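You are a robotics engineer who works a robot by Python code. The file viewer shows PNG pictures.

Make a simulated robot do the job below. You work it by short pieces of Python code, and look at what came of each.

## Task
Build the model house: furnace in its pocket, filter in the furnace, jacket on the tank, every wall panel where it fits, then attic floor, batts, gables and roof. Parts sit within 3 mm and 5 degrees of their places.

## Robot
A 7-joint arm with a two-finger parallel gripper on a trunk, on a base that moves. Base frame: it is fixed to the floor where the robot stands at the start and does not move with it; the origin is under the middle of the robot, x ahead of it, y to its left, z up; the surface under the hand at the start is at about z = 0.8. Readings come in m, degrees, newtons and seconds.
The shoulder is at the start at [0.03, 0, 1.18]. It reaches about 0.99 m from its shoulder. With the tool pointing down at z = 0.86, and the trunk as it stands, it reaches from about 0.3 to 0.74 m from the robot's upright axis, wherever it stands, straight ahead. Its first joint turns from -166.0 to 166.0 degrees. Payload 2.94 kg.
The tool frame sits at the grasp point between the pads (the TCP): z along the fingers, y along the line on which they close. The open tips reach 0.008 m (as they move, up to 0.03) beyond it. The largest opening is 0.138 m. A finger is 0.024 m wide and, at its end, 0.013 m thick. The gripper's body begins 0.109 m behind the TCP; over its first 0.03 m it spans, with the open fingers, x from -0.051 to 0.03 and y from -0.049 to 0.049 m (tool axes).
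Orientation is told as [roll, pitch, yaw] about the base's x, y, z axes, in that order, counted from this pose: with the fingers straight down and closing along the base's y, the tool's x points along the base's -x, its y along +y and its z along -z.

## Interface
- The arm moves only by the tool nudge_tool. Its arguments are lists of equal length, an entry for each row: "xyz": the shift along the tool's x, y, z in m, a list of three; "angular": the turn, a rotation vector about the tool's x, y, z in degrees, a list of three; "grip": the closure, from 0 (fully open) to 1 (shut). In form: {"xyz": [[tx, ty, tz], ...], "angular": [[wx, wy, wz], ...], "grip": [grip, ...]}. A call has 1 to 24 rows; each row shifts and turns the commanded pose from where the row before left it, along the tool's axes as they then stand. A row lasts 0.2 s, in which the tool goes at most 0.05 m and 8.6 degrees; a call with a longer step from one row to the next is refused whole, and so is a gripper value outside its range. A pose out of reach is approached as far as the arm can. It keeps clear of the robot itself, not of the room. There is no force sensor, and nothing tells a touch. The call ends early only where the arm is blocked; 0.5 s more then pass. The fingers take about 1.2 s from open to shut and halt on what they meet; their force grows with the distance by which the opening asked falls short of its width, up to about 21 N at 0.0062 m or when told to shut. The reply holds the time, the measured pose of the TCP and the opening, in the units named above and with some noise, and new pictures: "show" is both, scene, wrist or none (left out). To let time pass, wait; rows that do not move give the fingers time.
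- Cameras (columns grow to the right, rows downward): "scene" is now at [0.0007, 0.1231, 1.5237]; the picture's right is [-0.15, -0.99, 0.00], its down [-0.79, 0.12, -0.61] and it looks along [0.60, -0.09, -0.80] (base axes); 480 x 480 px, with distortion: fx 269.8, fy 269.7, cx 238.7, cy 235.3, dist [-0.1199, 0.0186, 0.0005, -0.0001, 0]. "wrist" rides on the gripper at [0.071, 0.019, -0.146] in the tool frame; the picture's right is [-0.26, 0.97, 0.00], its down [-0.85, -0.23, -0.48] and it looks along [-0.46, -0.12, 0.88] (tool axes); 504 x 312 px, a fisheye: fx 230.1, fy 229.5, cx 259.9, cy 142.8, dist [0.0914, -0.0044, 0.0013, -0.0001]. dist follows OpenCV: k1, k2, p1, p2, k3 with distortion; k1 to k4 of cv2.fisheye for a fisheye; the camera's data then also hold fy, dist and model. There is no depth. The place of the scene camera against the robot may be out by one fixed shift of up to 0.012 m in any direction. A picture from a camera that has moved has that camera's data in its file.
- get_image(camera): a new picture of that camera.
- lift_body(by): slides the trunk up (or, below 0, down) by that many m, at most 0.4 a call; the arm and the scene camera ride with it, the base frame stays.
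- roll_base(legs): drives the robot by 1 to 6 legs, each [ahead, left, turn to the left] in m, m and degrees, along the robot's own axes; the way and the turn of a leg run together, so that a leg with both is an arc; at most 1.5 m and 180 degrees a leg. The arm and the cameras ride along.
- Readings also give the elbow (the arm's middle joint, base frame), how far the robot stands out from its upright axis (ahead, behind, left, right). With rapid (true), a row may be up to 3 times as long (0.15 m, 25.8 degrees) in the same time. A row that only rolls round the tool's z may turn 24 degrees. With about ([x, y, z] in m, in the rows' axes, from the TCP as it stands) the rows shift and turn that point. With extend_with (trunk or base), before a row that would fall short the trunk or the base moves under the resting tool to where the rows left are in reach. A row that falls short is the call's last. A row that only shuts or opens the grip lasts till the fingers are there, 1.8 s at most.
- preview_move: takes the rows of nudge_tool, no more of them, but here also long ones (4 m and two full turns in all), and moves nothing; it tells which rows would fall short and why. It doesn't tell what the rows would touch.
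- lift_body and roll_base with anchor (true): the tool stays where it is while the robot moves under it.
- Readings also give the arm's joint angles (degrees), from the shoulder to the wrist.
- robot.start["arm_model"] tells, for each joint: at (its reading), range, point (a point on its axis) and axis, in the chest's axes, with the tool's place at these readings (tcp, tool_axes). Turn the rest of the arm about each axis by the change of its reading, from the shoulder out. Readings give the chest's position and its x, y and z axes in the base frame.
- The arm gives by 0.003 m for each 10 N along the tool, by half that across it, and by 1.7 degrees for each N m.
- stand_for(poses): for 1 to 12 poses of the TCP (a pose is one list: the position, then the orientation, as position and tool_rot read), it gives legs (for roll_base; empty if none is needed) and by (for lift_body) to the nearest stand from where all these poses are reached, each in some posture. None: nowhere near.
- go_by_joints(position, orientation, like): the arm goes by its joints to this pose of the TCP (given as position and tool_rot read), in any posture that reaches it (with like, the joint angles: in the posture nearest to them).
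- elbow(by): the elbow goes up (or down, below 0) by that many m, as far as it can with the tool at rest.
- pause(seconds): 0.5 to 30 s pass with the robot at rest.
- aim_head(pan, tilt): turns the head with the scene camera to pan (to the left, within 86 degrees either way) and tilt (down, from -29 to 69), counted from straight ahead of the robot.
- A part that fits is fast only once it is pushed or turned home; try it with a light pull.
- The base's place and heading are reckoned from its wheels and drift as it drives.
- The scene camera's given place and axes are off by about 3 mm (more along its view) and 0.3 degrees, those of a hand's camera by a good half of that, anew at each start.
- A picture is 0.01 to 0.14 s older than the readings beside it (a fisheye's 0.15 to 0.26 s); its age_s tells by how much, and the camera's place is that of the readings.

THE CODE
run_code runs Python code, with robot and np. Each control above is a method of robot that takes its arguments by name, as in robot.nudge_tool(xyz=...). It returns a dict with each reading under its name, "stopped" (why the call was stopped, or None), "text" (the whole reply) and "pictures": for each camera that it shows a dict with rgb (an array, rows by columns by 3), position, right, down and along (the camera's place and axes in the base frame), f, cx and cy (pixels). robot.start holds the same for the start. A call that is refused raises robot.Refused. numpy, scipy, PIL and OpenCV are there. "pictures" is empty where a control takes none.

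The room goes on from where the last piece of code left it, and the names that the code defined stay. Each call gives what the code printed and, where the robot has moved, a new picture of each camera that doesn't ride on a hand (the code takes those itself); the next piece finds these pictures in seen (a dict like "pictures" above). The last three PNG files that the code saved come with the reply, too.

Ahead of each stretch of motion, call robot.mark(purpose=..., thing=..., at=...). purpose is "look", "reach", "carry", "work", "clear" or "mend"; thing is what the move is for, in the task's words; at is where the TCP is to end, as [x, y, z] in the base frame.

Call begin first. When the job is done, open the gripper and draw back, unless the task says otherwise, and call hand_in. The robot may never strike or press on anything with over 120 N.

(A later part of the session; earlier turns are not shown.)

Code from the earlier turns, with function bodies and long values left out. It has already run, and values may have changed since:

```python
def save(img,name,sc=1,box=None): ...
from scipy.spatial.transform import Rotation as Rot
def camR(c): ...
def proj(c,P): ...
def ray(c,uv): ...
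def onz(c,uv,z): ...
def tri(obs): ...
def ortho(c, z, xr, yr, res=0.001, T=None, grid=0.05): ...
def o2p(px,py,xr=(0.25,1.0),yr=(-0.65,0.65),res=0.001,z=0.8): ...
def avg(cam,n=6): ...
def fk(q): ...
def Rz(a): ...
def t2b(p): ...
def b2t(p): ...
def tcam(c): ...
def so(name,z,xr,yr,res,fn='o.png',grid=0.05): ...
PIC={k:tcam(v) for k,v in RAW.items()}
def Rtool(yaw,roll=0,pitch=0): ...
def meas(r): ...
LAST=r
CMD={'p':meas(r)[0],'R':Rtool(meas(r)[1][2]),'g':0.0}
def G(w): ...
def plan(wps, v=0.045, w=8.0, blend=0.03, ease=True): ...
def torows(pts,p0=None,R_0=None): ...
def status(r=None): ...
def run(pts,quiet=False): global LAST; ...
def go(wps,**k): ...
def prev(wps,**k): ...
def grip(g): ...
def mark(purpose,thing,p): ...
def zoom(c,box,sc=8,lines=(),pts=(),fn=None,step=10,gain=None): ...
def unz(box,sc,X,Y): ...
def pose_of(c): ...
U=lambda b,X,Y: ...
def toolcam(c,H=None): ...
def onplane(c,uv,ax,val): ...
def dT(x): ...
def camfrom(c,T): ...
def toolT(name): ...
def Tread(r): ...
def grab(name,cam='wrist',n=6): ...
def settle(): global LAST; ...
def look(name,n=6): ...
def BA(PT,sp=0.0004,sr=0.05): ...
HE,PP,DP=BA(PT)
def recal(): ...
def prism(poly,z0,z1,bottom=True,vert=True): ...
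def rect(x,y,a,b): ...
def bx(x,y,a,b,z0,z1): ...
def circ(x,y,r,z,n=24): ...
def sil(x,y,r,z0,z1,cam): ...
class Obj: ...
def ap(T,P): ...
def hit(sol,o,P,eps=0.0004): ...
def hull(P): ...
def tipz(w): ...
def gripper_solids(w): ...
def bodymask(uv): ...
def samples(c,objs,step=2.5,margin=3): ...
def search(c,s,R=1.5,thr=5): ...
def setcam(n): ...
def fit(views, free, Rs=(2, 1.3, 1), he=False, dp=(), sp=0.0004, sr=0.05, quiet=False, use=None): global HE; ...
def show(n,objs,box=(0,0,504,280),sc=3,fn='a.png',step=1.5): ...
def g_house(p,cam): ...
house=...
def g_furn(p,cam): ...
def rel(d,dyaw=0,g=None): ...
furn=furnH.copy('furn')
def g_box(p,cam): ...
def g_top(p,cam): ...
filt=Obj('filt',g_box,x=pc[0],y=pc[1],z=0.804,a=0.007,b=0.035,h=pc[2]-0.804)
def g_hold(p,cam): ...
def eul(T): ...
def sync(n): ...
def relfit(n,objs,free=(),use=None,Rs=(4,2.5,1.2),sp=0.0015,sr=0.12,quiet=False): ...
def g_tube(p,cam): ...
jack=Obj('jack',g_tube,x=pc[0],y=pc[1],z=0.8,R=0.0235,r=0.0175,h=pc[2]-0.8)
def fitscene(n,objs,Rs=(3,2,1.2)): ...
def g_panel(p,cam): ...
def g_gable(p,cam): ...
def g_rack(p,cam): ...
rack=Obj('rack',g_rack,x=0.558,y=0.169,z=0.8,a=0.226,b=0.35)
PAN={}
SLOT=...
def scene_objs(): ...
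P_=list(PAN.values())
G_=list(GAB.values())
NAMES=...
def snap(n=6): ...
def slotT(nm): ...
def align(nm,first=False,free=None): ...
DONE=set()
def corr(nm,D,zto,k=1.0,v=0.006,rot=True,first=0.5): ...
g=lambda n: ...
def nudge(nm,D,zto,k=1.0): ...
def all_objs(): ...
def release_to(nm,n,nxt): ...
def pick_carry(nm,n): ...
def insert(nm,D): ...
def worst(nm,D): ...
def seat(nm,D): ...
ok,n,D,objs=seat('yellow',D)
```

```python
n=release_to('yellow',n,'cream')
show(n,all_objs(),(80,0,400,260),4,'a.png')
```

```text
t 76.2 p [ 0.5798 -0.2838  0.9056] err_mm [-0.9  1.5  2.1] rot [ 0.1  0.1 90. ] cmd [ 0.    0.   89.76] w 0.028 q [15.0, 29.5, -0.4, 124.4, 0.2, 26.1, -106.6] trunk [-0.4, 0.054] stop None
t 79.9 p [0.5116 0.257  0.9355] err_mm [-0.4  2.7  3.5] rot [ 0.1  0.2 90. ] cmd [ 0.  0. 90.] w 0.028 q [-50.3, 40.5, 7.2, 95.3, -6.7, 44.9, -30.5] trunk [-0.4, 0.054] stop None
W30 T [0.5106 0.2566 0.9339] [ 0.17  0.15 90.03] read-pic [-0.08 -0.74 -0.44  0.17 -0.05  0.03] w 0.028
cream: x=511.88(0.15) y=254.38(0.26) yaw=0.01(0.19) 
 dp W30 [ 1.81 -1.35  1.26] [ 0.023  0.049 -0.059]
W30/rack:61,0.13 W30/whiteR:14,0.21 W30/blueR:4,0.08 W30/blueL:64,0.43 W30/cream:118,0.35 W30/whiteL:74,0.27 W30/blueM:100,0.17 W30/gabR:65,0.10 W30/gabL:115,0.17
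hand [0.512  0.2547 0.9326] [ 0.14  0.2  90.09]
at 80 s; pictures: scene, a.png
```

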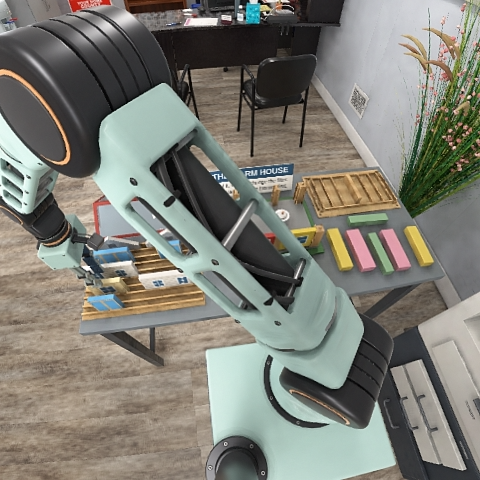

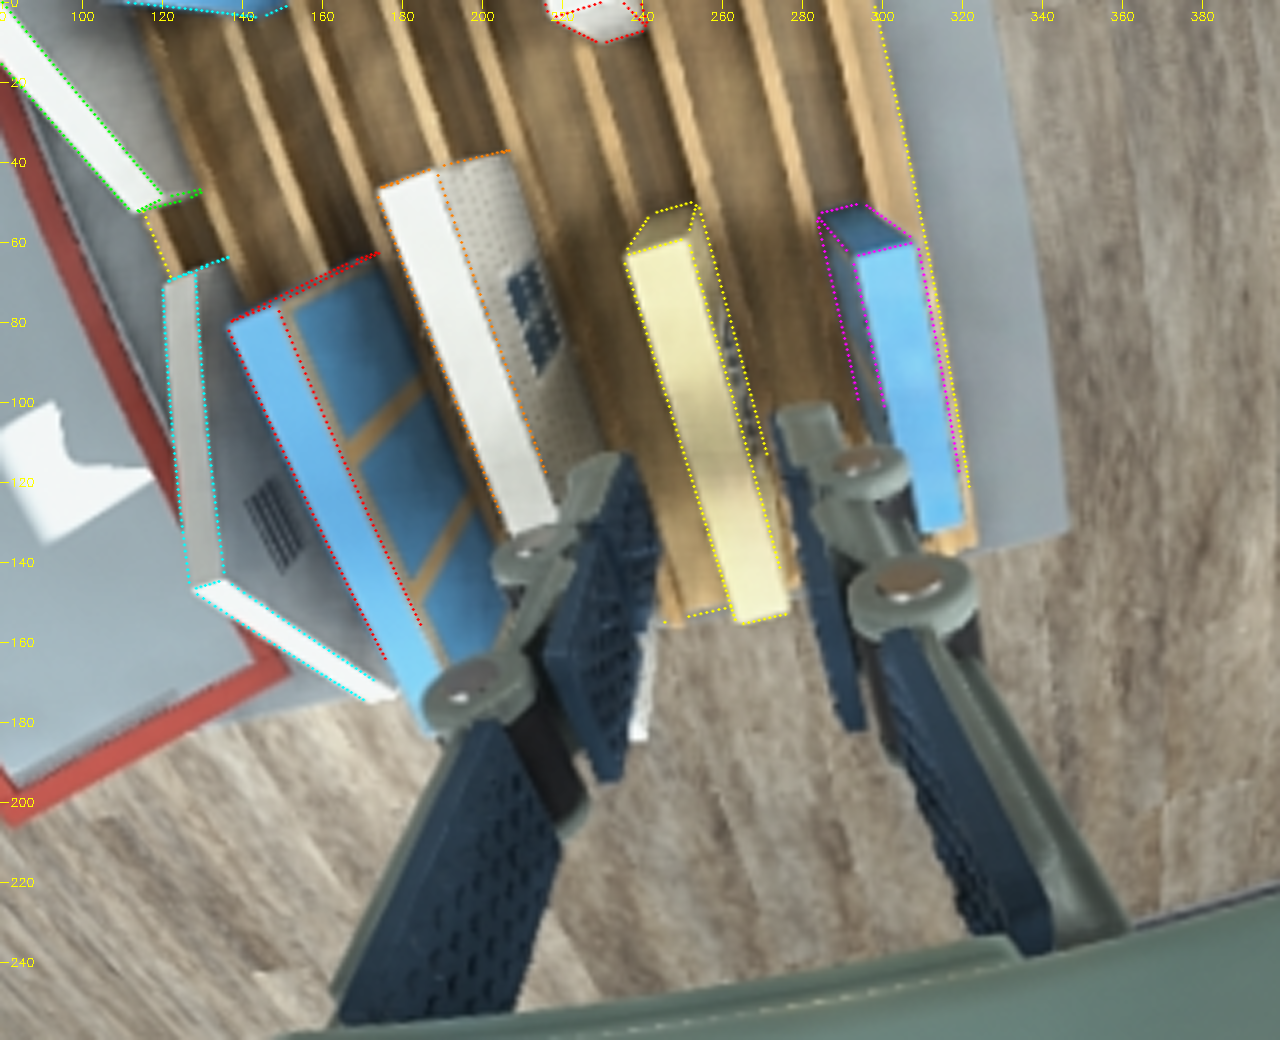

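```python
n,D,objs=pick_carry('cream',n)
show(n,objs,(130,0,390,230),5,'a.png')
```

```text
t 81.3 p [0.5102 0.2543 0.8895] err_mm [-1.7 -0.1 -1.5] rot [ 0.1  0.1 90. ] cmd [ 0.  0. 90.] w 0.028 q [-50.6, 44.9, 6.8, 95.8, -7.5, 39.9, -29.9] trunk [-0.4, 0.054] stop None
t 82.1 p [0.5104 0.2543 0.8897] err_mm [-1.5 -0.1 -1.3] rot [ 0.1  0.1 90. ] cmd [ 0.  0. 90.] w 0.0142 q [-50.6, 44.9, 6.8, 95.8, -7.5, 39.9, -29.9] trunk [-0.4, 0.054] stop None
t 85.2 p [ 0.5783 -0.1085  0.9914] err_mm [-1.9  1.6  0.4] rot [ 0.1  0.2 90.1] cmd [ 0.    0.   89.76] w 0.0142 q [-11.0, 16.5, -0.1, 125.0, -0.2, 38.6, -80.0] trunk [-0.4, 0.054] stop None
W31 T [ 0.579  -0.1082  0.9912] [ 0.16  0.16 90.04] read-pic [ 0.14  0.49 -0.35  0.06 -0.06  0.04] w 0.0142
cream: x=0.84(0.39) y=-0.12(0.26) z=-85.47(0.80) roll=-0.06(0.27) pitch=0.04(0.20) yaw=-90.04(0.13) 
 dp W31 [ 1.4  -0.26  1.09] [ 0.044  0.045 -0.093]
W31/house:725,0.23 W31/cream:84,0.47
cream off slot mm (across, along, up) [-1.1   0.99 85.85] deg [-0.26  0.16  0.23]
at 86 s; pictures: scene, a.png
```

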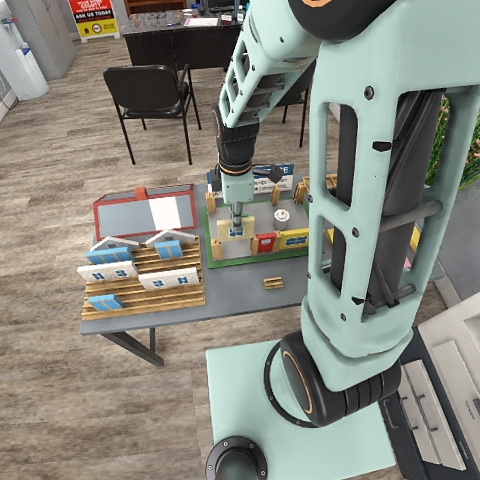

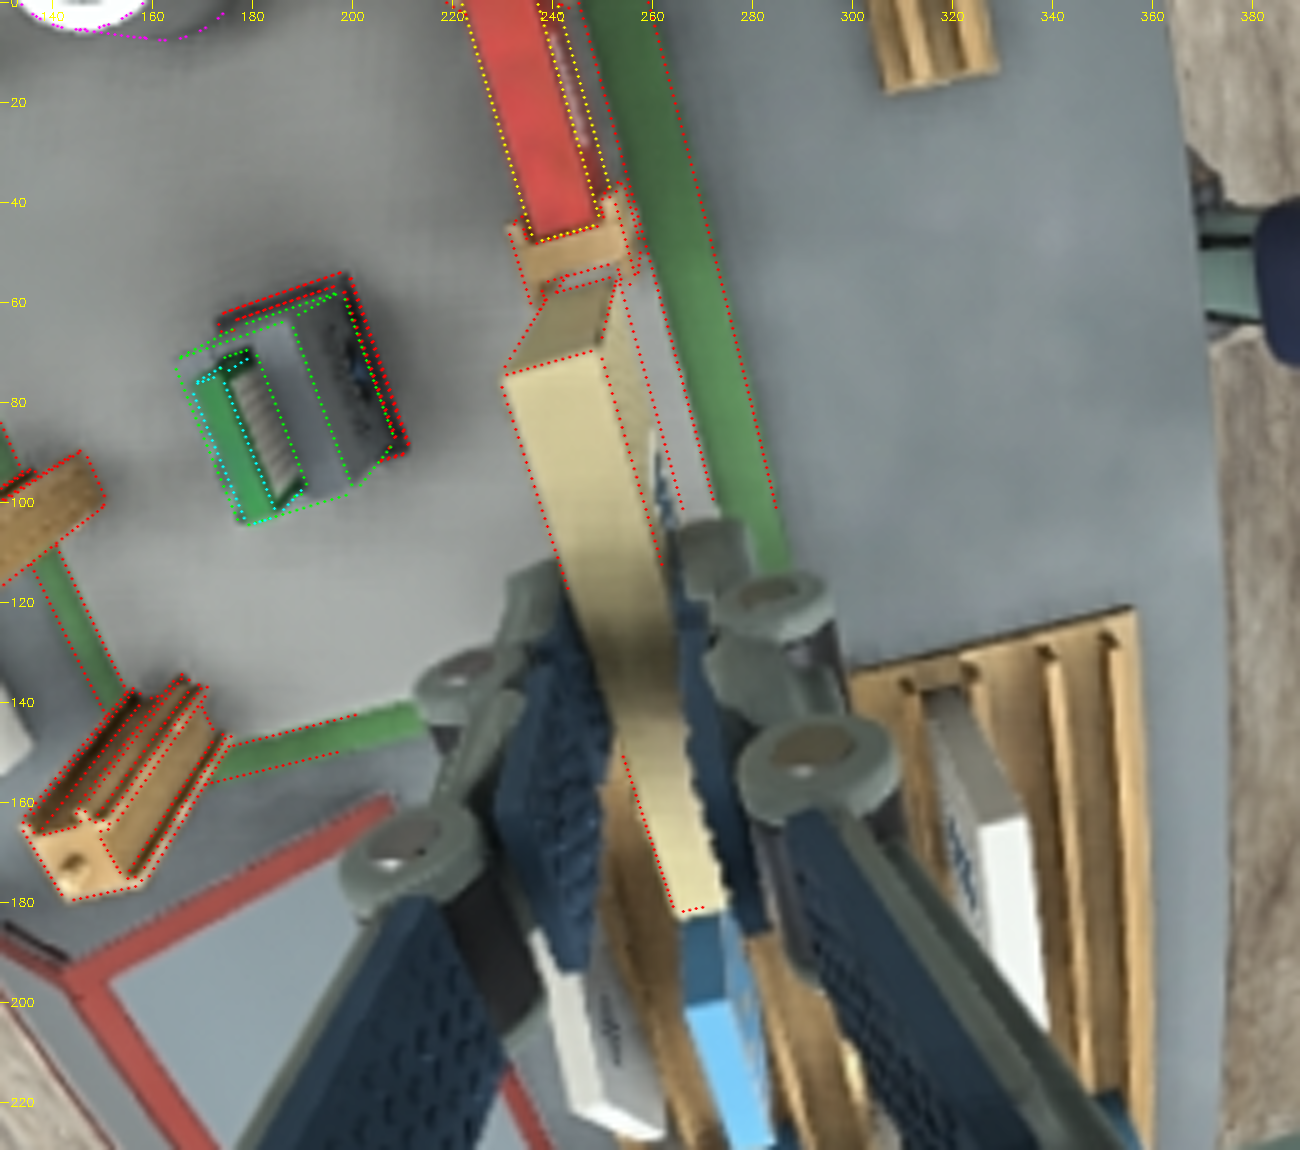

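```python
ok,n,D,objs=seat('cream',D);print(ok)
show(n,objs,(130,0,390,230),5,'a.png')
```

```text
t 86.4 p [ 0.5793 -0.11    0.9877] err_mm [-1.8  0.9  1.1] rot [ 0.1  0.1 89.6] cmd [ 0.    0.   89.53] w 0.0142 q [-10.9, 17.1, -0.2, 124.9, -0.1, 38.1, -79.8] trunk [-0.4, 0.054] stop None
W32 T [ 0.5799 -0.1085  0.9864] [ 0.1   0.14 89.55] read-pic [ 1.53  0.45 -1.21  0.   -0.04 -0.05] w 0.0142
cream: x=0.88(0.21) y=-0.13(0.13) z=-85.88(0.69) roll=-0.09(0.15) 
 dp W32 [ 2.23 -0.61  0.15] [ 0.055  0.062 -0.066]
W32/house:740,0.23 W32/cream:85,0.37
cream off slot mm (across, along, up) [ 2.700e-01 -7.000e-02  8.151e+01] deg [-0.29  0.09 -0.28]
t 87.9 p [ 0.5805 -0.1094  0.9784] err_mm [-0.5  1.4 -0.7] rot [ 0.1  0.1 89.6] cmd [ 0.    0.   89.53] w 0.0142 q [-10.8, 18.2, -0.1, 125.2, -0.1, 36.8, -79.8] trunk [-0.4, 0.054] stop None
W33 T [ 0.5814 -0.1093  0.9779] [ 0.18  0.17 89.53] read-pic [ 0.14  0.83 -0.56 -0.02 -0.06 -0.07] w 0.0142
cream: x=0.89(0.38) y=-0.19(0.15) z=-86.20(0.93) roll=-0.15(0.28) 
 dp W33 [1.42 0.99 0.16] [ 0.031  0.021 -0.069]
W33/house:753,0.22 W33/cream:83,0.45
cream off slot mm (across, along, up) [ 0.08  0.   72.74] deg [-0.34  0.19 -0.3 ]
t 90.0 p [ 0.5798 -0.1088  0.9062] err_mm [-1.1  2.1 -0.2] rot [ 0.1  0.1 89.6] cmd [ 0.    0.   89.53] w 0.0142 q [-10.5, 28.2, 0.3, 126.4, -0.5, 25.5, -79.3] trunk [-0.4, 0.054] stop None
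W34 T [ 0.5801 -0.1086  0.9067] [ 0.23  0.19 89.54] read-pic [ 0.2   0.28  0.59  0.13 -0.09 -0.06] w 0.0142
cream: x=0.86(0.44) y=-0.32(0.16) z=-86.46(1.13) roll=-0.00(0.32) 
 dp W34 [ 1.4  -0.76  0.4 ] [ 0.095  0.009 -0.052]
W34/house:964,0.23 W34/cream:68,0.28
cream off slot mm (across, along, up) [0.68 0.66 0.98] deg [-0.2   0.18 -0.3 ]
True
at 91 s; pictures: scene, a.png
```

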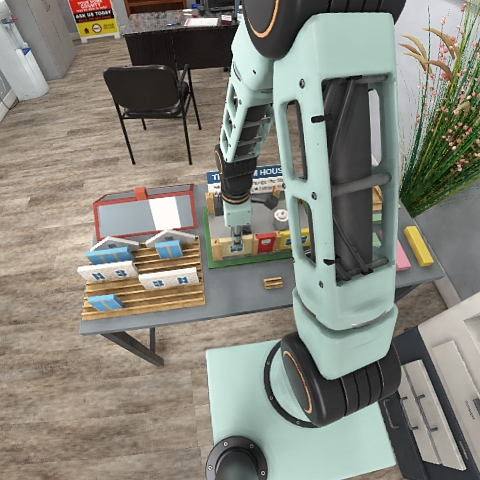

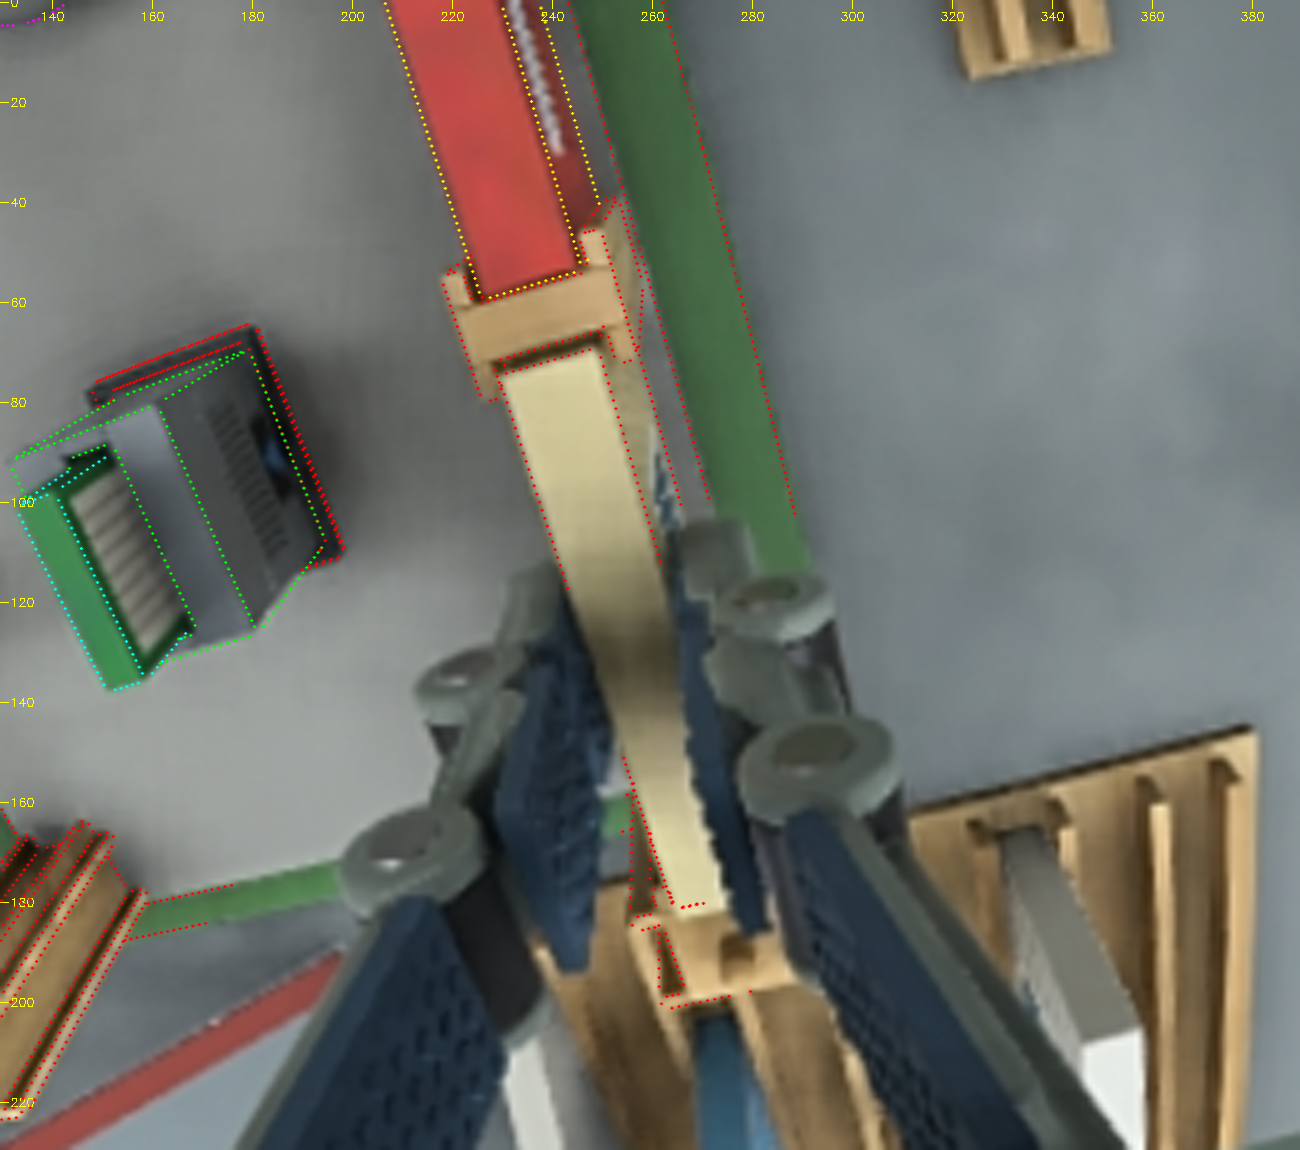

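```python
def corr(nm,D,zto,k=1.0,v=0.006,rot=True,first=0.5):
    S=slotT(nm);d=S[:3,:3]@np.array([-k*D[0,3],-k*D[1,3],0]);dz=zto-D[2,3]
    e=Rot.from_matrix(D[:3,:3]).as_euler('xyz',degrees=True);dy=-e[2]*0.7 if (rot and abs(e[2])>0.27) else 0
    go([rel(d+[0,0,dz*first],dy),rel(d+[0,0,dz],dy)],v=v,blend=0)
def okpick(nm,n):
    q=PAN[nm];d=PIC[n]['T'][:2,3]-[q.p['x'],q.p['y']];return np.abs(d).max()<0.005 and np.abs(DP[n][:3]).max()<0.004
n=release_to('cream',n,'blueM')
show(n,all_objs(),(80,0,400,260),3,'b.png')
assert okpick('blueM',n)
n,D,objs=pick_carry('blueM',n)
show(n,objs,(130,0,390,230),5,'a.png')
```

```text
t 91.1 p [ 0.5799 -0.1088  0.9061] err_mm [-0.9  1.2 -0.2] rot [ 0.1  0.1 89.6] cmd [ 0.    0.   89.53] w 0.028 q [-10.6, 28.2, 0.3, 126.4, -0.5, 25.5, -79.2] trunk [-0.4, 0.054] stop None
t 94.0 p [0.6008 0.2538 0.9323] err_mm [-2.7 -0.2  0.3] rot [ 0.1 -0.1 90. ] cmd [ 0.  0. 90.] w 0.028 q [-46.6, 47.6, 2.3, 81.1, -2.0, 51.3, -41.5] trunk [-0.4, 0.054] stop None
W35 T [0.6013 0.2551 0.9319] [ 0.23 -0.12 90.03] read-pic [ 1.45  0.42 -0.33  0.13 -0.08  0.03] w 0.028
blueM: x=603.61(0.12) y=254.27(0.23) yaw=0.06(0.13) 
 dp W35 [ 2.05 -1.12  0.52] [-0.01  -0.044 -0.004]
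W35/rack:70,0.45 W35/blueL:98,0.19 W35/whiteL:106,0.55 W35/blueM:152,0.21 W35/gabR:32,0.30 W35/gabL:80,0.14
hand [0.6024 0.253  0.9313] [ 0.23 -0.16 90.04]
t 95.6 p [0.6024 0.2553 0.8918] err_mm [-1.2  1.1  0.8] rot [ 0.1 -0.1 90. ] cmd [ 0.  0. 90.] w 0.028 q [-46.6, 51.8, 2.5, 80.8, -2.4, 47.5, -41.3] trunk [-0.4, 0.054] stop None
t 96.1 p [0.6025 0.2557 0.8916] err_mm [-1.1  1.5  0.6] rot [ 0.1 -0.1 90. ] cmd [ 0.  0. 90.] w 0.0137 q [-46.6, 51.9, 2.5, 80.7, -2.4, 47.5, -41.3] trunk [-0.4, 0.054] stop None
t 99.6 p [ 0.7549 -0.2006  0.9916] err_mm [-0.2  1.4  0.6] rot [-0.1  0.2 90. ] cmd [ 0.    0.   89.76] w 0.0137 q [0.2, 37.9, -2.1, 88.3, 1.3, 53.6, -93.7] trunk [-0.4, 0.054] stop None
W36 T [ 0.7565 -0.1988  0.9918] [-0.17  0.26 89.96] read-pic [ 1.5   1.85  0.04 -0.07 -0.06 -0.04] w 0.0137
blueM: x=-1.12(0.31) y=-0.33(0.22) z=-84.77(0.76) roll=-0.17(0.24) pitch=-0.34(0.17) yaw=-89.97(0.11) 
 dp W36 [ 2.87 -0.19  1.02] [0.003 0.043 0.012]
W36/house:489,0.19 W36/blueM:113,0.28
blueM off slot mm (across, along, up) [ 2.22 -1.28 87.23] deg [-0.47 -0.52  0.12]
at 100 s; pictures: scene, b.png, a.png
```

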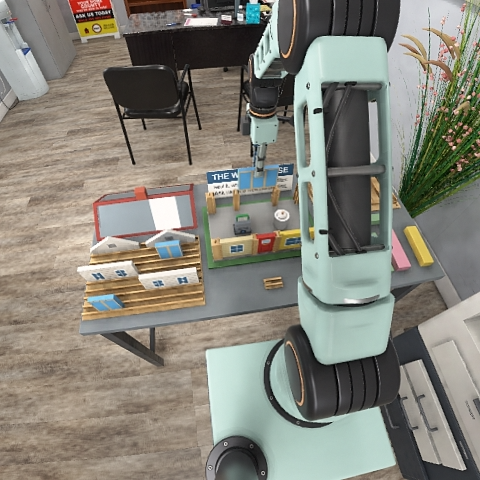

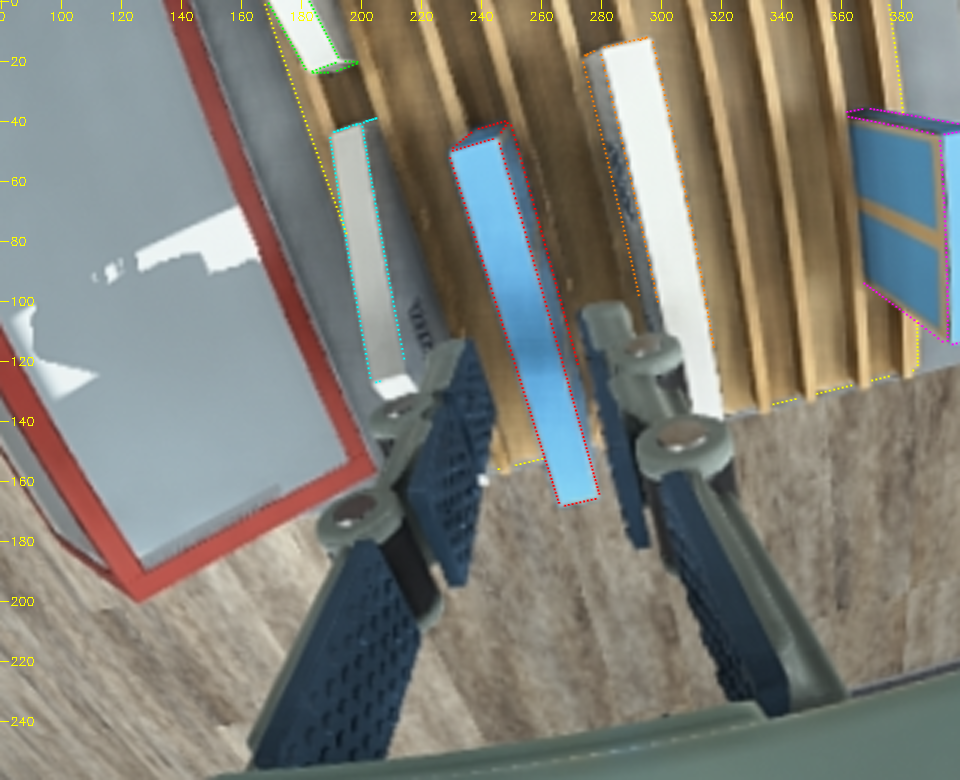

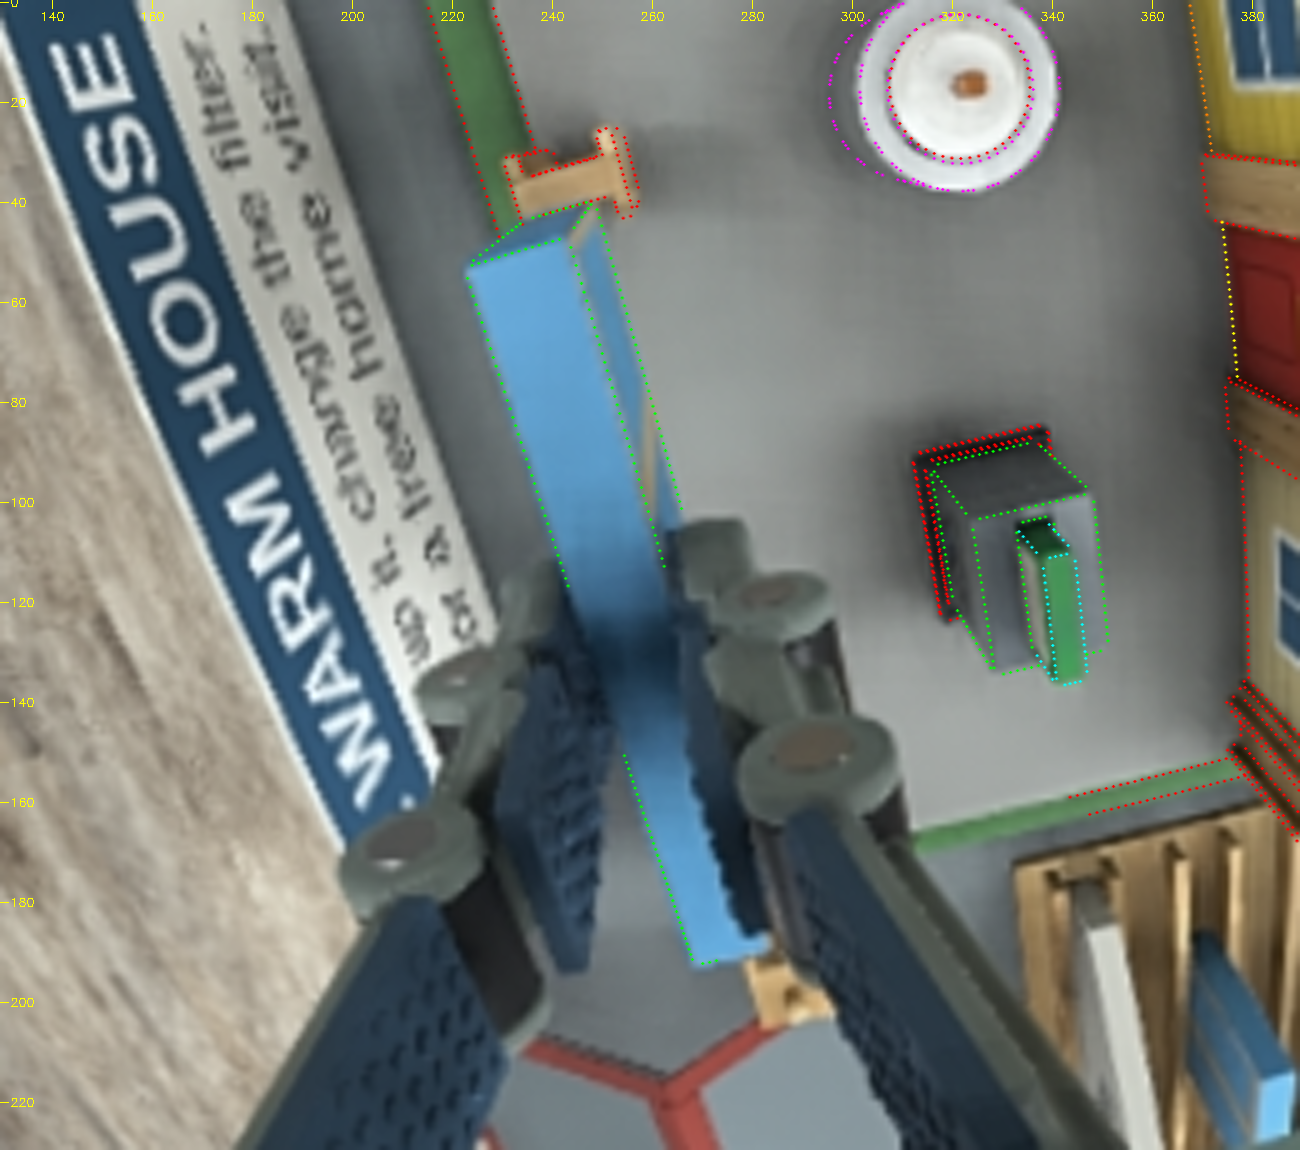

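```python
ok,n,D,objs=seat('blueM',D);print(ok)
show(n,objs,(130,0,390,230),5,'a.png')
```

```text
t 101.0 p [ 0.7533 -0.1991  0.9865] err_mm [0.1 1.9 1.2] rot [-0.1  0.2 90. ] cmd [ 0.    0.   89.76] w 0.0137 q [0.1, 38.0, -2.0, 89.1, 1.3, 52.7, -93.5] trunk [-0.4, 0.054] stop None
W37 T [ 0.7535 -0.1989  0.9858] [-0.21  0.25 89.93] read-pic [ 0.2   0.21 -0.63 -0.11 -0.05 -0.07] w 0.0137
blueM: x=-1.16(0.19) y=-0.36(0.12) z=-84.81(0.67) roll=-0.16(0.15) 
 dp W37 [ 1.42 -0.96  0.27] [0.008 0.021 0.   ]
W37/house:496,0.21 W37/blueM:112,0.25
blueM off slot mm (across, along, up) [4.000e-02 1.700e-01 8.186e+01] deg [-0.42 -0.56  0.1 ]
t 102.4 p [ 0.7536 -0.1996  0.9784] err_mm [0.4 1.5 1. ] rot [-0.1  0.2 90. ] cmd [ 0.    0.   89.76] w 0.0137 q [0.2, 38.7, -2.0, 89.3, 1.3, 51.8, -93.6] trunk [-0.4, 0.054] stop None
W38 T [ 0.7548 -0.1986  0.9783] [-0.2   0.26 89.95] read-pic [ 0.96  1.34 -0.25 -0.1  -0.06 -0.05] w 0.0137
blueM: x=-1.27(0.28) y=-0.36(0.14) z=-84.89(0.88) roll=-0.22(0.24) 
 dp W38 [2.42 0.14 0.55] [-0.005  0.041  0.008]
W38/house:516,0.22 W38/blueM:113,0.26
blueM off slot mm (across, along, up) [ 0.3  -0.74 74.09] deg [-0.52 -0.53  0.11]
t 104.7 p [ 0.7534 -0.1984  0.9033] err_mm [ 0.3  2.3 -0. ] rot [-0.1  0.2 90. ] cmd [ 0.    0.   89.76] w 0.0137 q [0.7, 45.8, -1.3, 90.6, 1.0, 43.4, -93.4] trunk [-0.4, 0.054] stop None
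W39 T [ 0.7534 -0.1987  0.9044] [-0.24  0.21 89.97] read-pic [-0.32  0.26  0.83 -0.14 -0.01 -0.03] w 0.0137
blueM: x=-1.22(0.41) y=-0.36(0.12) z=-84.67(0.68) roll=-0.21(0.29) 
 dp W39 [ 2.23 -0.73  1.24] [-0.015  0.077  0.029]
W39/house:772,0.20 W39/blueM:100,0.16
blueM off slot mm (across, along, up) [-0.21 -0.58 -0.29] deg [-0.49 -0.57  0.11]
True
at 105 s; pictures: scene, a.png
```

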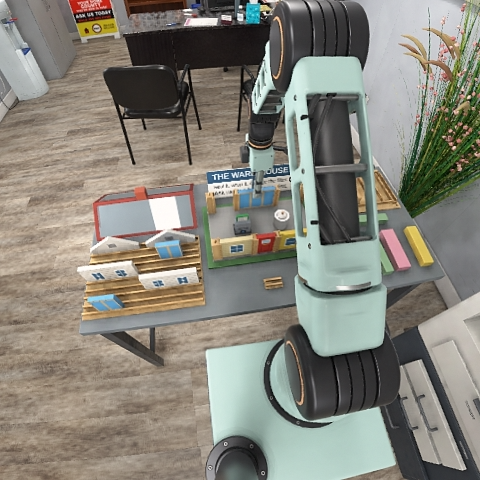

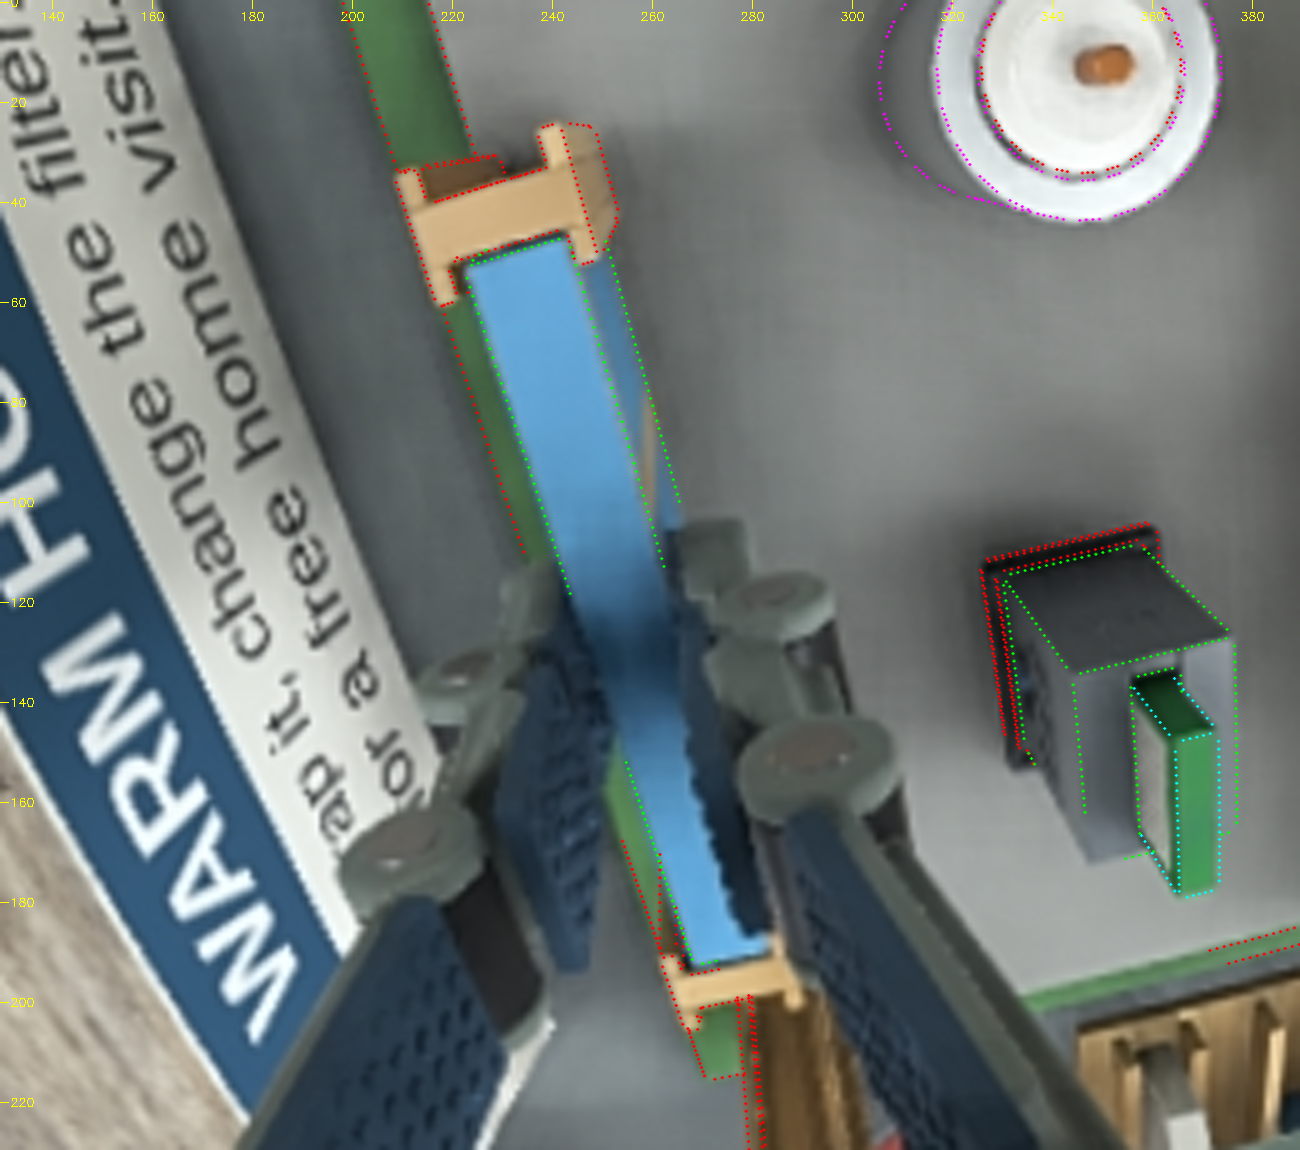

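```python
n=release_to('blueM',n,'blueR')
show(n,all_objs(),(80,0,400,260),3,'b.png')
assert okpick('blueR',n)
n,D,objs=pick_carry('blueR',n)
show(n,objs,(130,0,390,230),5,'a.png')
```

```text
t 105.7 p [ 0.7533 -0.1983  0.9037] err_mm [-0.9  2.6  0.5] rot [ 0.2  0.1 90. ] cmd [ 0.    0.   89.76] w 0.0283 q [0.8, 46.1, -1.2, 90.0, 1.0, 44.2, -93.4] trunk [-0.4, 0.054] stop None
t 108.4 p [0.6032 0.0849 0.9326] err_mm [-0.5  2.7  0.6] rot [-0.   0.3 89.9] cmd [ 0.  0. 90.] w 0.0283 q [-34.0, 34.2, -0.1, 107.6, -0.1, 38.3, -57.0] trunk [-0.4, 0.054] stop None
W40 T [0.6033 0.0836 0.9311] [-2.000e-02  1.100e-01  9.004e+01] read-pic [-1.26 -0.14 -1.63 -0.02  0.09  0.14] w 0.0283
blueR: x=603.43(0.13) y=82.14(0.24) yaw=-0.01(0.21) 
 dp W40 [ 1.7  -0.11  0.24] [ 0.038  0.129 -0.016]
W40/house:283,0.26 W40/rack:124,0.16 W40/whiteR:152,0.23 W40/blueR:111,0.28 W40/blueL:53,0.22 W40/gabR:78,0.15 W40/gabL:55,0.29
hand [0.6035 0.0818 0.9308] [-6.000e-02  2.300e-01  9.005e+01]
t 109.9 p [0.6035 0.0846 0.8919] err_mm [0.1 2.5 0.9] rot [ 0.   0.2 90. ] cmd [ 0.  0. 90.] w 0.0283 q [-33.8, 39.1, 0.2, 107.4, -0.4, 33.6, -56.8] trunk [-0.4, 0.054] stop None
t 110.7 p [0.6036 0.0846 0.8919] err_mm [0.2 2.4 0.9] rot [ 0.   0.2 89.9] cmd [ 0.  0. 90.] w 0.0141 q [-33.8, 39.1, 0.2, 107.5, -0.4, 33.5, -56.8] trunk [-0.4, 0.054] stop None
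t 114.1 p [ 0.7541 -0.3028  0.9922] err_mm [-0.7  3.2  1.2] rot [ 0.   0.3 90. ] cmd [ 0.    0.   89.76] w 0.0141 q [8.4, 40.0, -5.6, 84.5, 4.2, 55.6, -106.2] trunk [-0.4, 0.054] stop None
W41 T [ 0.7544 -0.3011  0.9925] [ 0.13  0.18 90.  ] read-pic [1.47 0.52 0.34 0.13 0.02 0.  ] w 0.0141
blueR: x=-0.50(0.40) y=0.01(0.22) z=-84.72(0.77) roll=-0.07(0.28) pitch=0.04(0.18) yaw=-89.98(0.14) 
 dp W41 [ 3.66 -1.02  1.18] [0.045 0.006 0.032]
W41/house:623,0.19 W41/blueR:72,0.23
blueR off slot mm (across, along, up) [ 0.52  0.44 87.8 ] deg [-0.25  0.13  0.13]
at 115 s; pictures: scene, b.png, a.png
```

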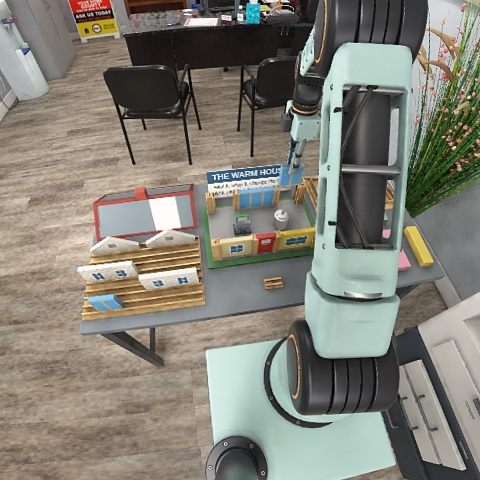

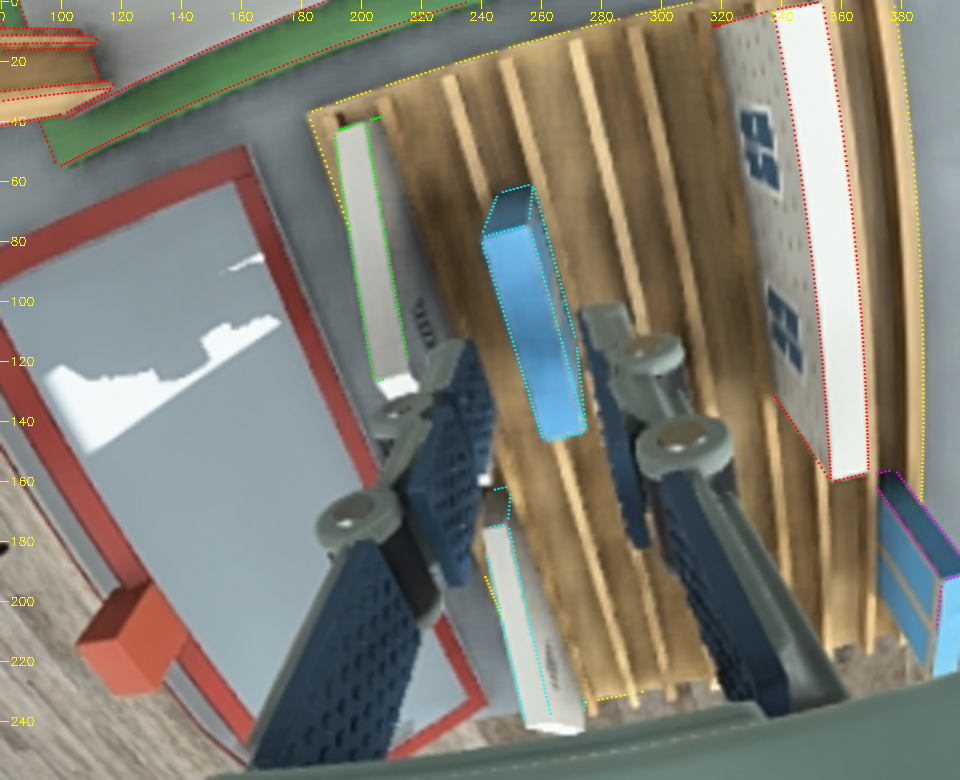

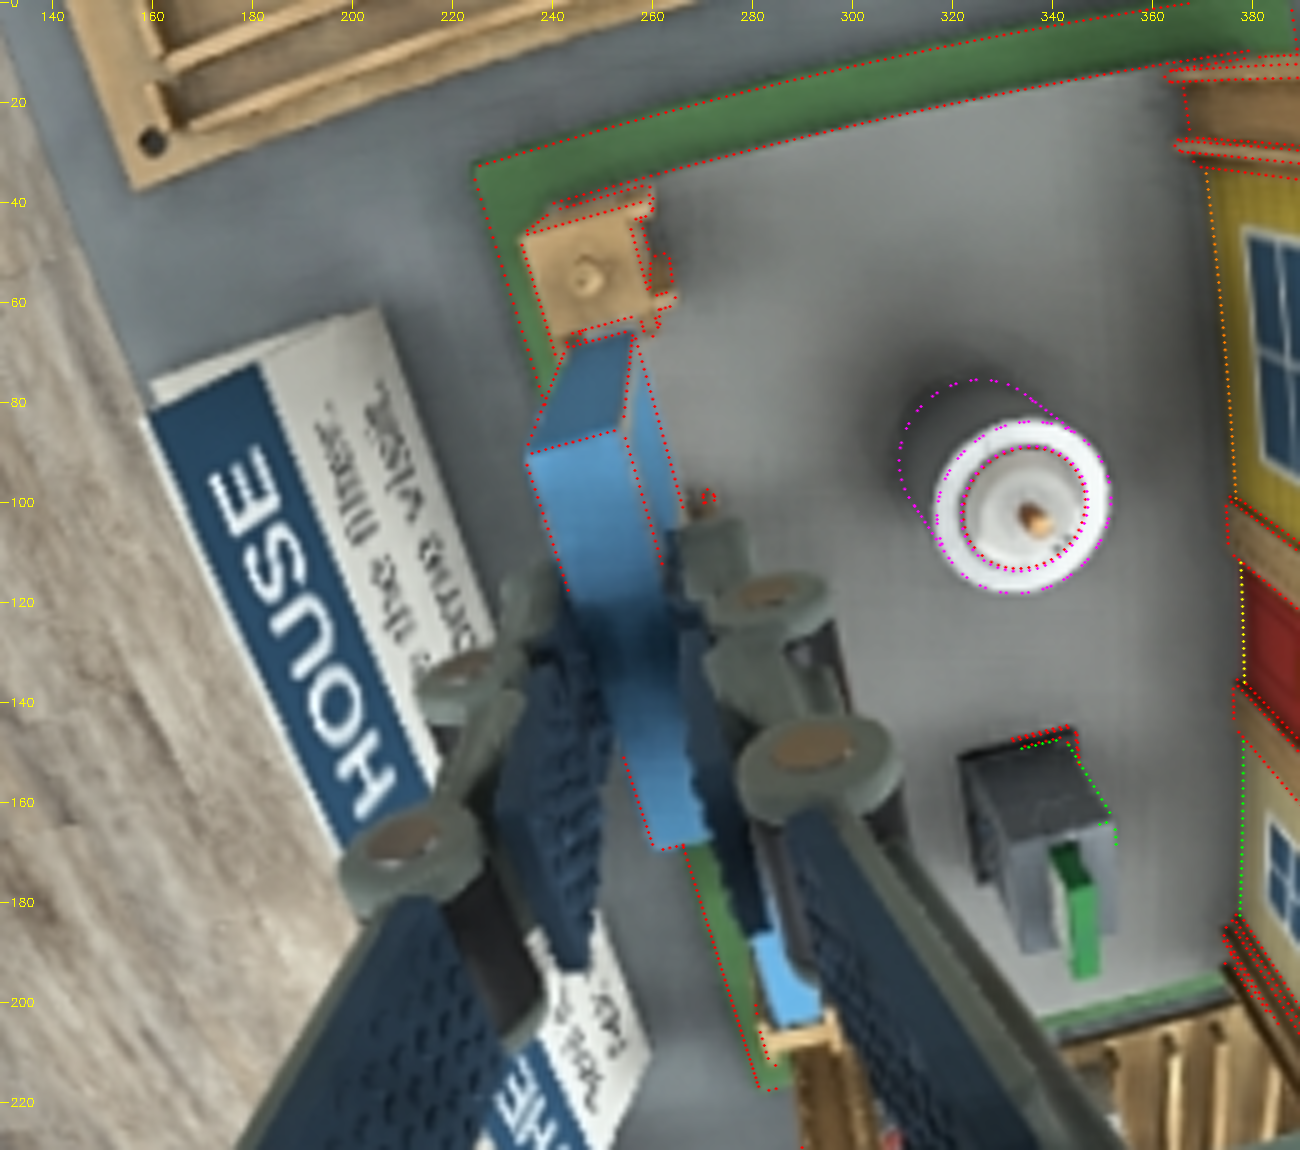

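```python
ok,n,D,objs=seat('blueR',D);print(ok)
show(n,objs,(130,0,390,230),5,'a.png')
```

```text
t 115.7 p [ 0.7557 -0.3044  0.9868] err_mm [1.4 1.9 2.1] rot [ 0.1  0.2 90. ] cmd [ 0.    0.   89.76] w 0.0141 q [8.5, 40.6, -5.5, 84.7, 4.2, 55.0, -106.3] trunk [-0.4, 0.054] stop None
W42 T [ 0.7559 -0.3038  0.9858] [8.000e-02 1.200e-01 9.011e+01] read-pic [ 0.61  0.19 -1.27  0.08  0.08  0.11] w 0.0141
blueR: x=-0.54(0.23) y=0.03(0.13) z=-84.66(0.63) roll=-0.08(0.16) 
 dp W42 [1.61 0.48 0.86] [-0.012  0.021  0.134]
W42/house:624,0.19 W42/blueR:69,0.25
blueR off slot mm (across, along, up) [ 0.49 -0.18 81.47] deg [-0.22  0.14  0.13]
t 117.0 p [ 0.7541 -0.3033  0.9777] err_mm [0.  3.  0.5] rot [ 0.1  0.2 89.9] cmd [ 0.    0.   89.76] w 0.0141 q [8.6, 41.1, -5.4, 85.1, 4.3, 54.0, -106.3] trunk [-0.4, 0.054] stop None
W43 T [ 0.7549 -0.3035  0.9783] [2.000e-02 1.600e-01 9.001e+01] read-pic [-0.32  0.95  0.19  0.02  0.04  0.01] w 0.0141
blueR: x=-0.61(0.30) y=0.06(0.14) z=-84.53(0.81) roll=-0.09(0.28) 
 dp W43 [1.9  0.44 0.71] [-0.01  -0.012  0.063]
W43/house:632,0.19 W43/blueR:69,0.25
blueR off slot mm (across, along, up) [-0.44 -0.19 74.22] deg [-0.24  0.08  0.1 ]
t 119.3 p [ 0.755  -0.3026  0.9041] err_mm [0.7 3.5 1.1] rot [ 0.1  0.2 90. ] cmd [ 0.    0.   89.76] w 0.0141 q [8.5, 48.2, -5.6, 86.2, 5.6, 46.0, -107.1] trunk [-0.4, 0.054] stop None
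W44 T [ 0.7538 -0.3036  0.9038] [ 0.13  0.12 90.07] read-pic [-0.62 -1.33 -0.59  0.13  0.08  0.07] w 0.0141
blueR: x=-0.57(0.45) y=0.02(0.15) z=-84.97(0.85) roll=-0.21(0.31) 
 dp W44 [ 1.78 -1.48  0.44] [0.083 0.023 0.115]
W44/house:742,0.19 W44/blueR:41,0.13
blueR off slot mm (across, along, up) [ 0.41 -0.16 -0.43] deg [-0.34  0.09  0.11]
True
at 120 s; pictures: scene, a.png
```

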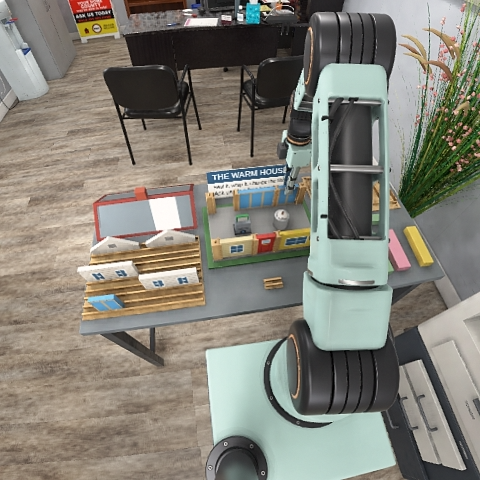

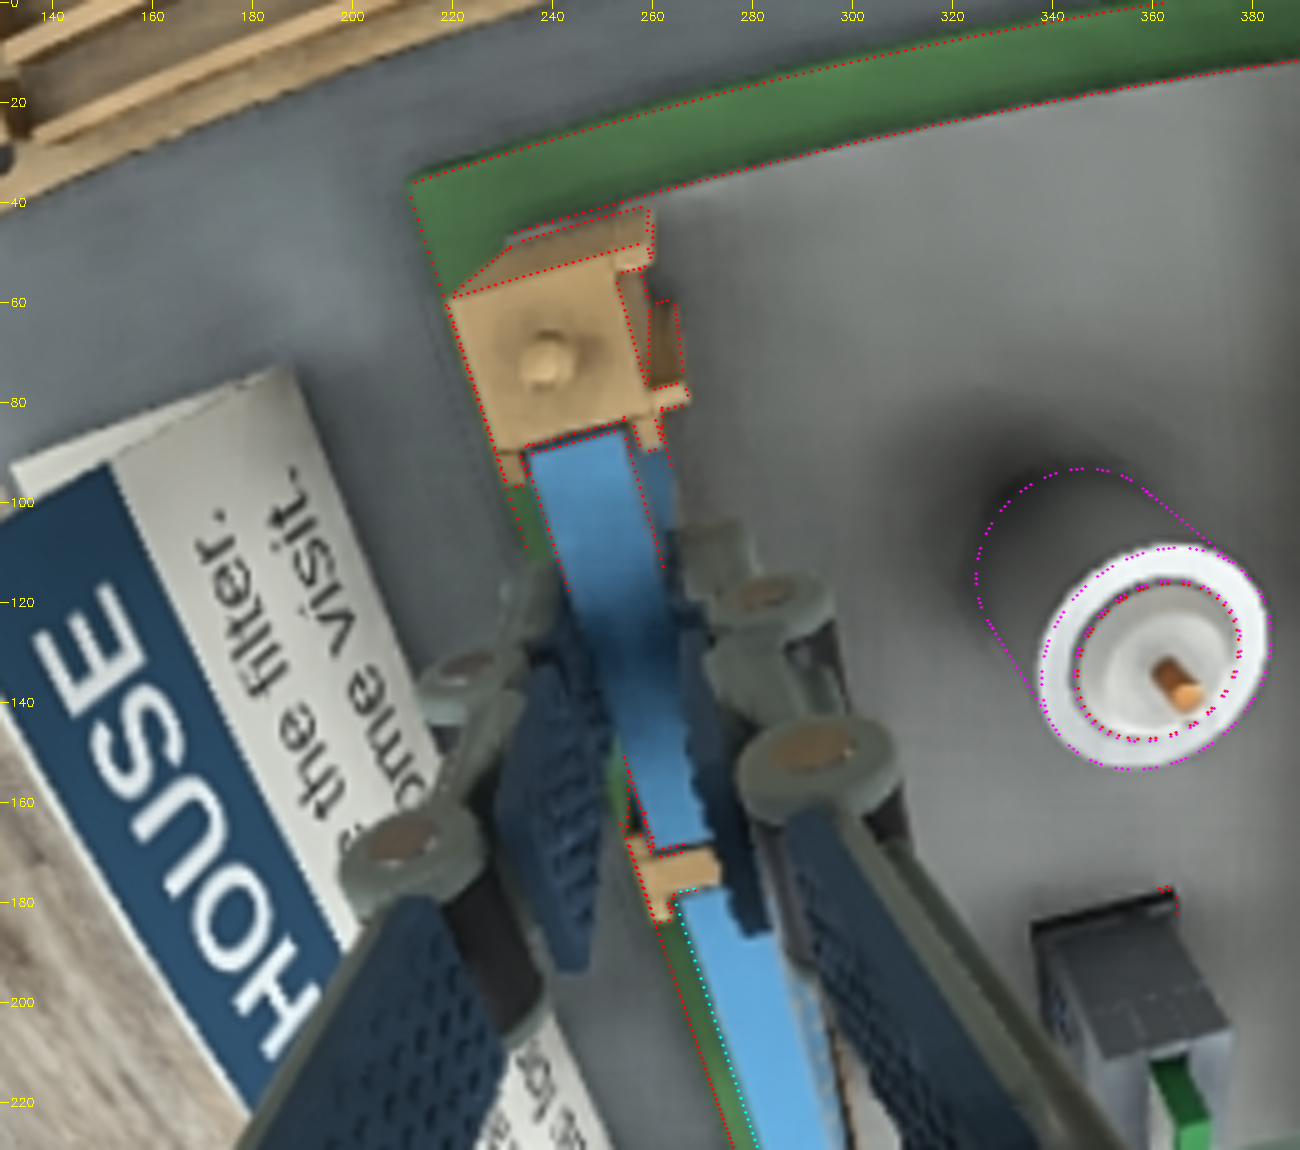

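```python
n=release_to('blueR',n,'blueL')
show(n,all_objs(),(80,0,400,260),3,'b.png')
assert okpick('blueL',n)
n,D,objs=pick_carry('blueL',n)
show(n,objs,(130,0,390,230),5,'a.png')
```

```text
t 120.4 p [ 0.7552 -0.303   0.9044] err_mm [-0.2  2.4  1. ] rot [ 0.   0.2 90. ] cmd [ 0.    0.   89.76] w 0.0281 q [8.5, 48.1, -5.6, 86.1, 5.6, 46.0, -107.2] trunk [-0.4, 0.054] stop None
t 124.5 p [0.4625 0.2539 0.9349] err_mm [-3.4 -0.5  2.9] rot [ 0.   0.3 90. ] cmd [ 0.  0. 90.] w 0.0281 q [-60.2, 36.9, -0.2, 101.9, 0.1, 41.3, -31.1] trunk [-0.4, 0.054] stop None
W45 T [0.4619 0.2546 0.9334] [ 0.14  0.19 90.01] read-pic [ 0.49 -0.44 -1.58  0.14  0.01  0.01] w 0.0281
blueL: x=465.96(0.18) y=254.23(0.30) yaw=-0.24(0.23) 
 dp W45 [ 1.61 -1.37  0.65] [-0.049  0.02  -0.117]
W45/rack:52,0.16 W45/whiteR:40,0.26 W45/blueL:108,0.36 W45/whiteL:104,0.15 W45/gabR:83,0.12 W45/gabL:115,0.26
hand [0.4633 0.2529 0.9328] [ 0.19  0.21 90.12]
t 126.0 p [0.4663 0.2564 0.8902] err_mm [ 0.4  2.2 -0.8] rot [ 0.1  0.3 90. ] cmd [ 0.    0.   89.64] w 0.0281 q [-59.6, 42.2, 0.1, 101.2, -0.2, 36.8, -31.2] trunk [-0.4, 0.054] stop None
t 126.5 p [0.4663 0.2564 0.8902] err_mm [ 0.4  2.2 -0.8] rot [ 0.1  0.2 90. ] cmd [ 0.    0.   89.64] w 0.0138 q [-59.6, 42.2, 0.1, 101.2, -0.2, 36.8, -31.2] trunk [-0.4, 0.054] stop None
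t 130.0 p [ 0.7556 -0.0945  0.9915] err_mm [0.3 3.5 0.5] rot [ 0.   0.3 90. ] cmd [ 0.    0.   89.76] w 0.0138 q [-13.4, 38.9, -6.1, 86.8, 4.5, 54.7, -85.1] trunk [-0.4, 0.054] stop None
W46 T [ 0.756  -0.0942  0.9901] [4.0e-02 1.7e-01 9.0e+01] read-pic [ 0.49 -0.07 -1.53 -0.06  0.03 -0.  ] w 0.0138
blueL: x=0.11(0.41) y=0.03(0.22) z=-85.00(0.81) roll=-0.04(0.28) pitch=0.06(0.18) yaw=-89.98(0.14) 
 dp W46 [ 2.67 -1.12 -1.14] [0.032 0.064 0.031]
W46/house:427,0.24 W46/blueL:72,0.19
blueL off slot mm (across, along, up) [ 1.78  0.84 87.38] deg [-0.27  0.07  0.12]
at 130 s; pictures: scene, b.png, a.png
```

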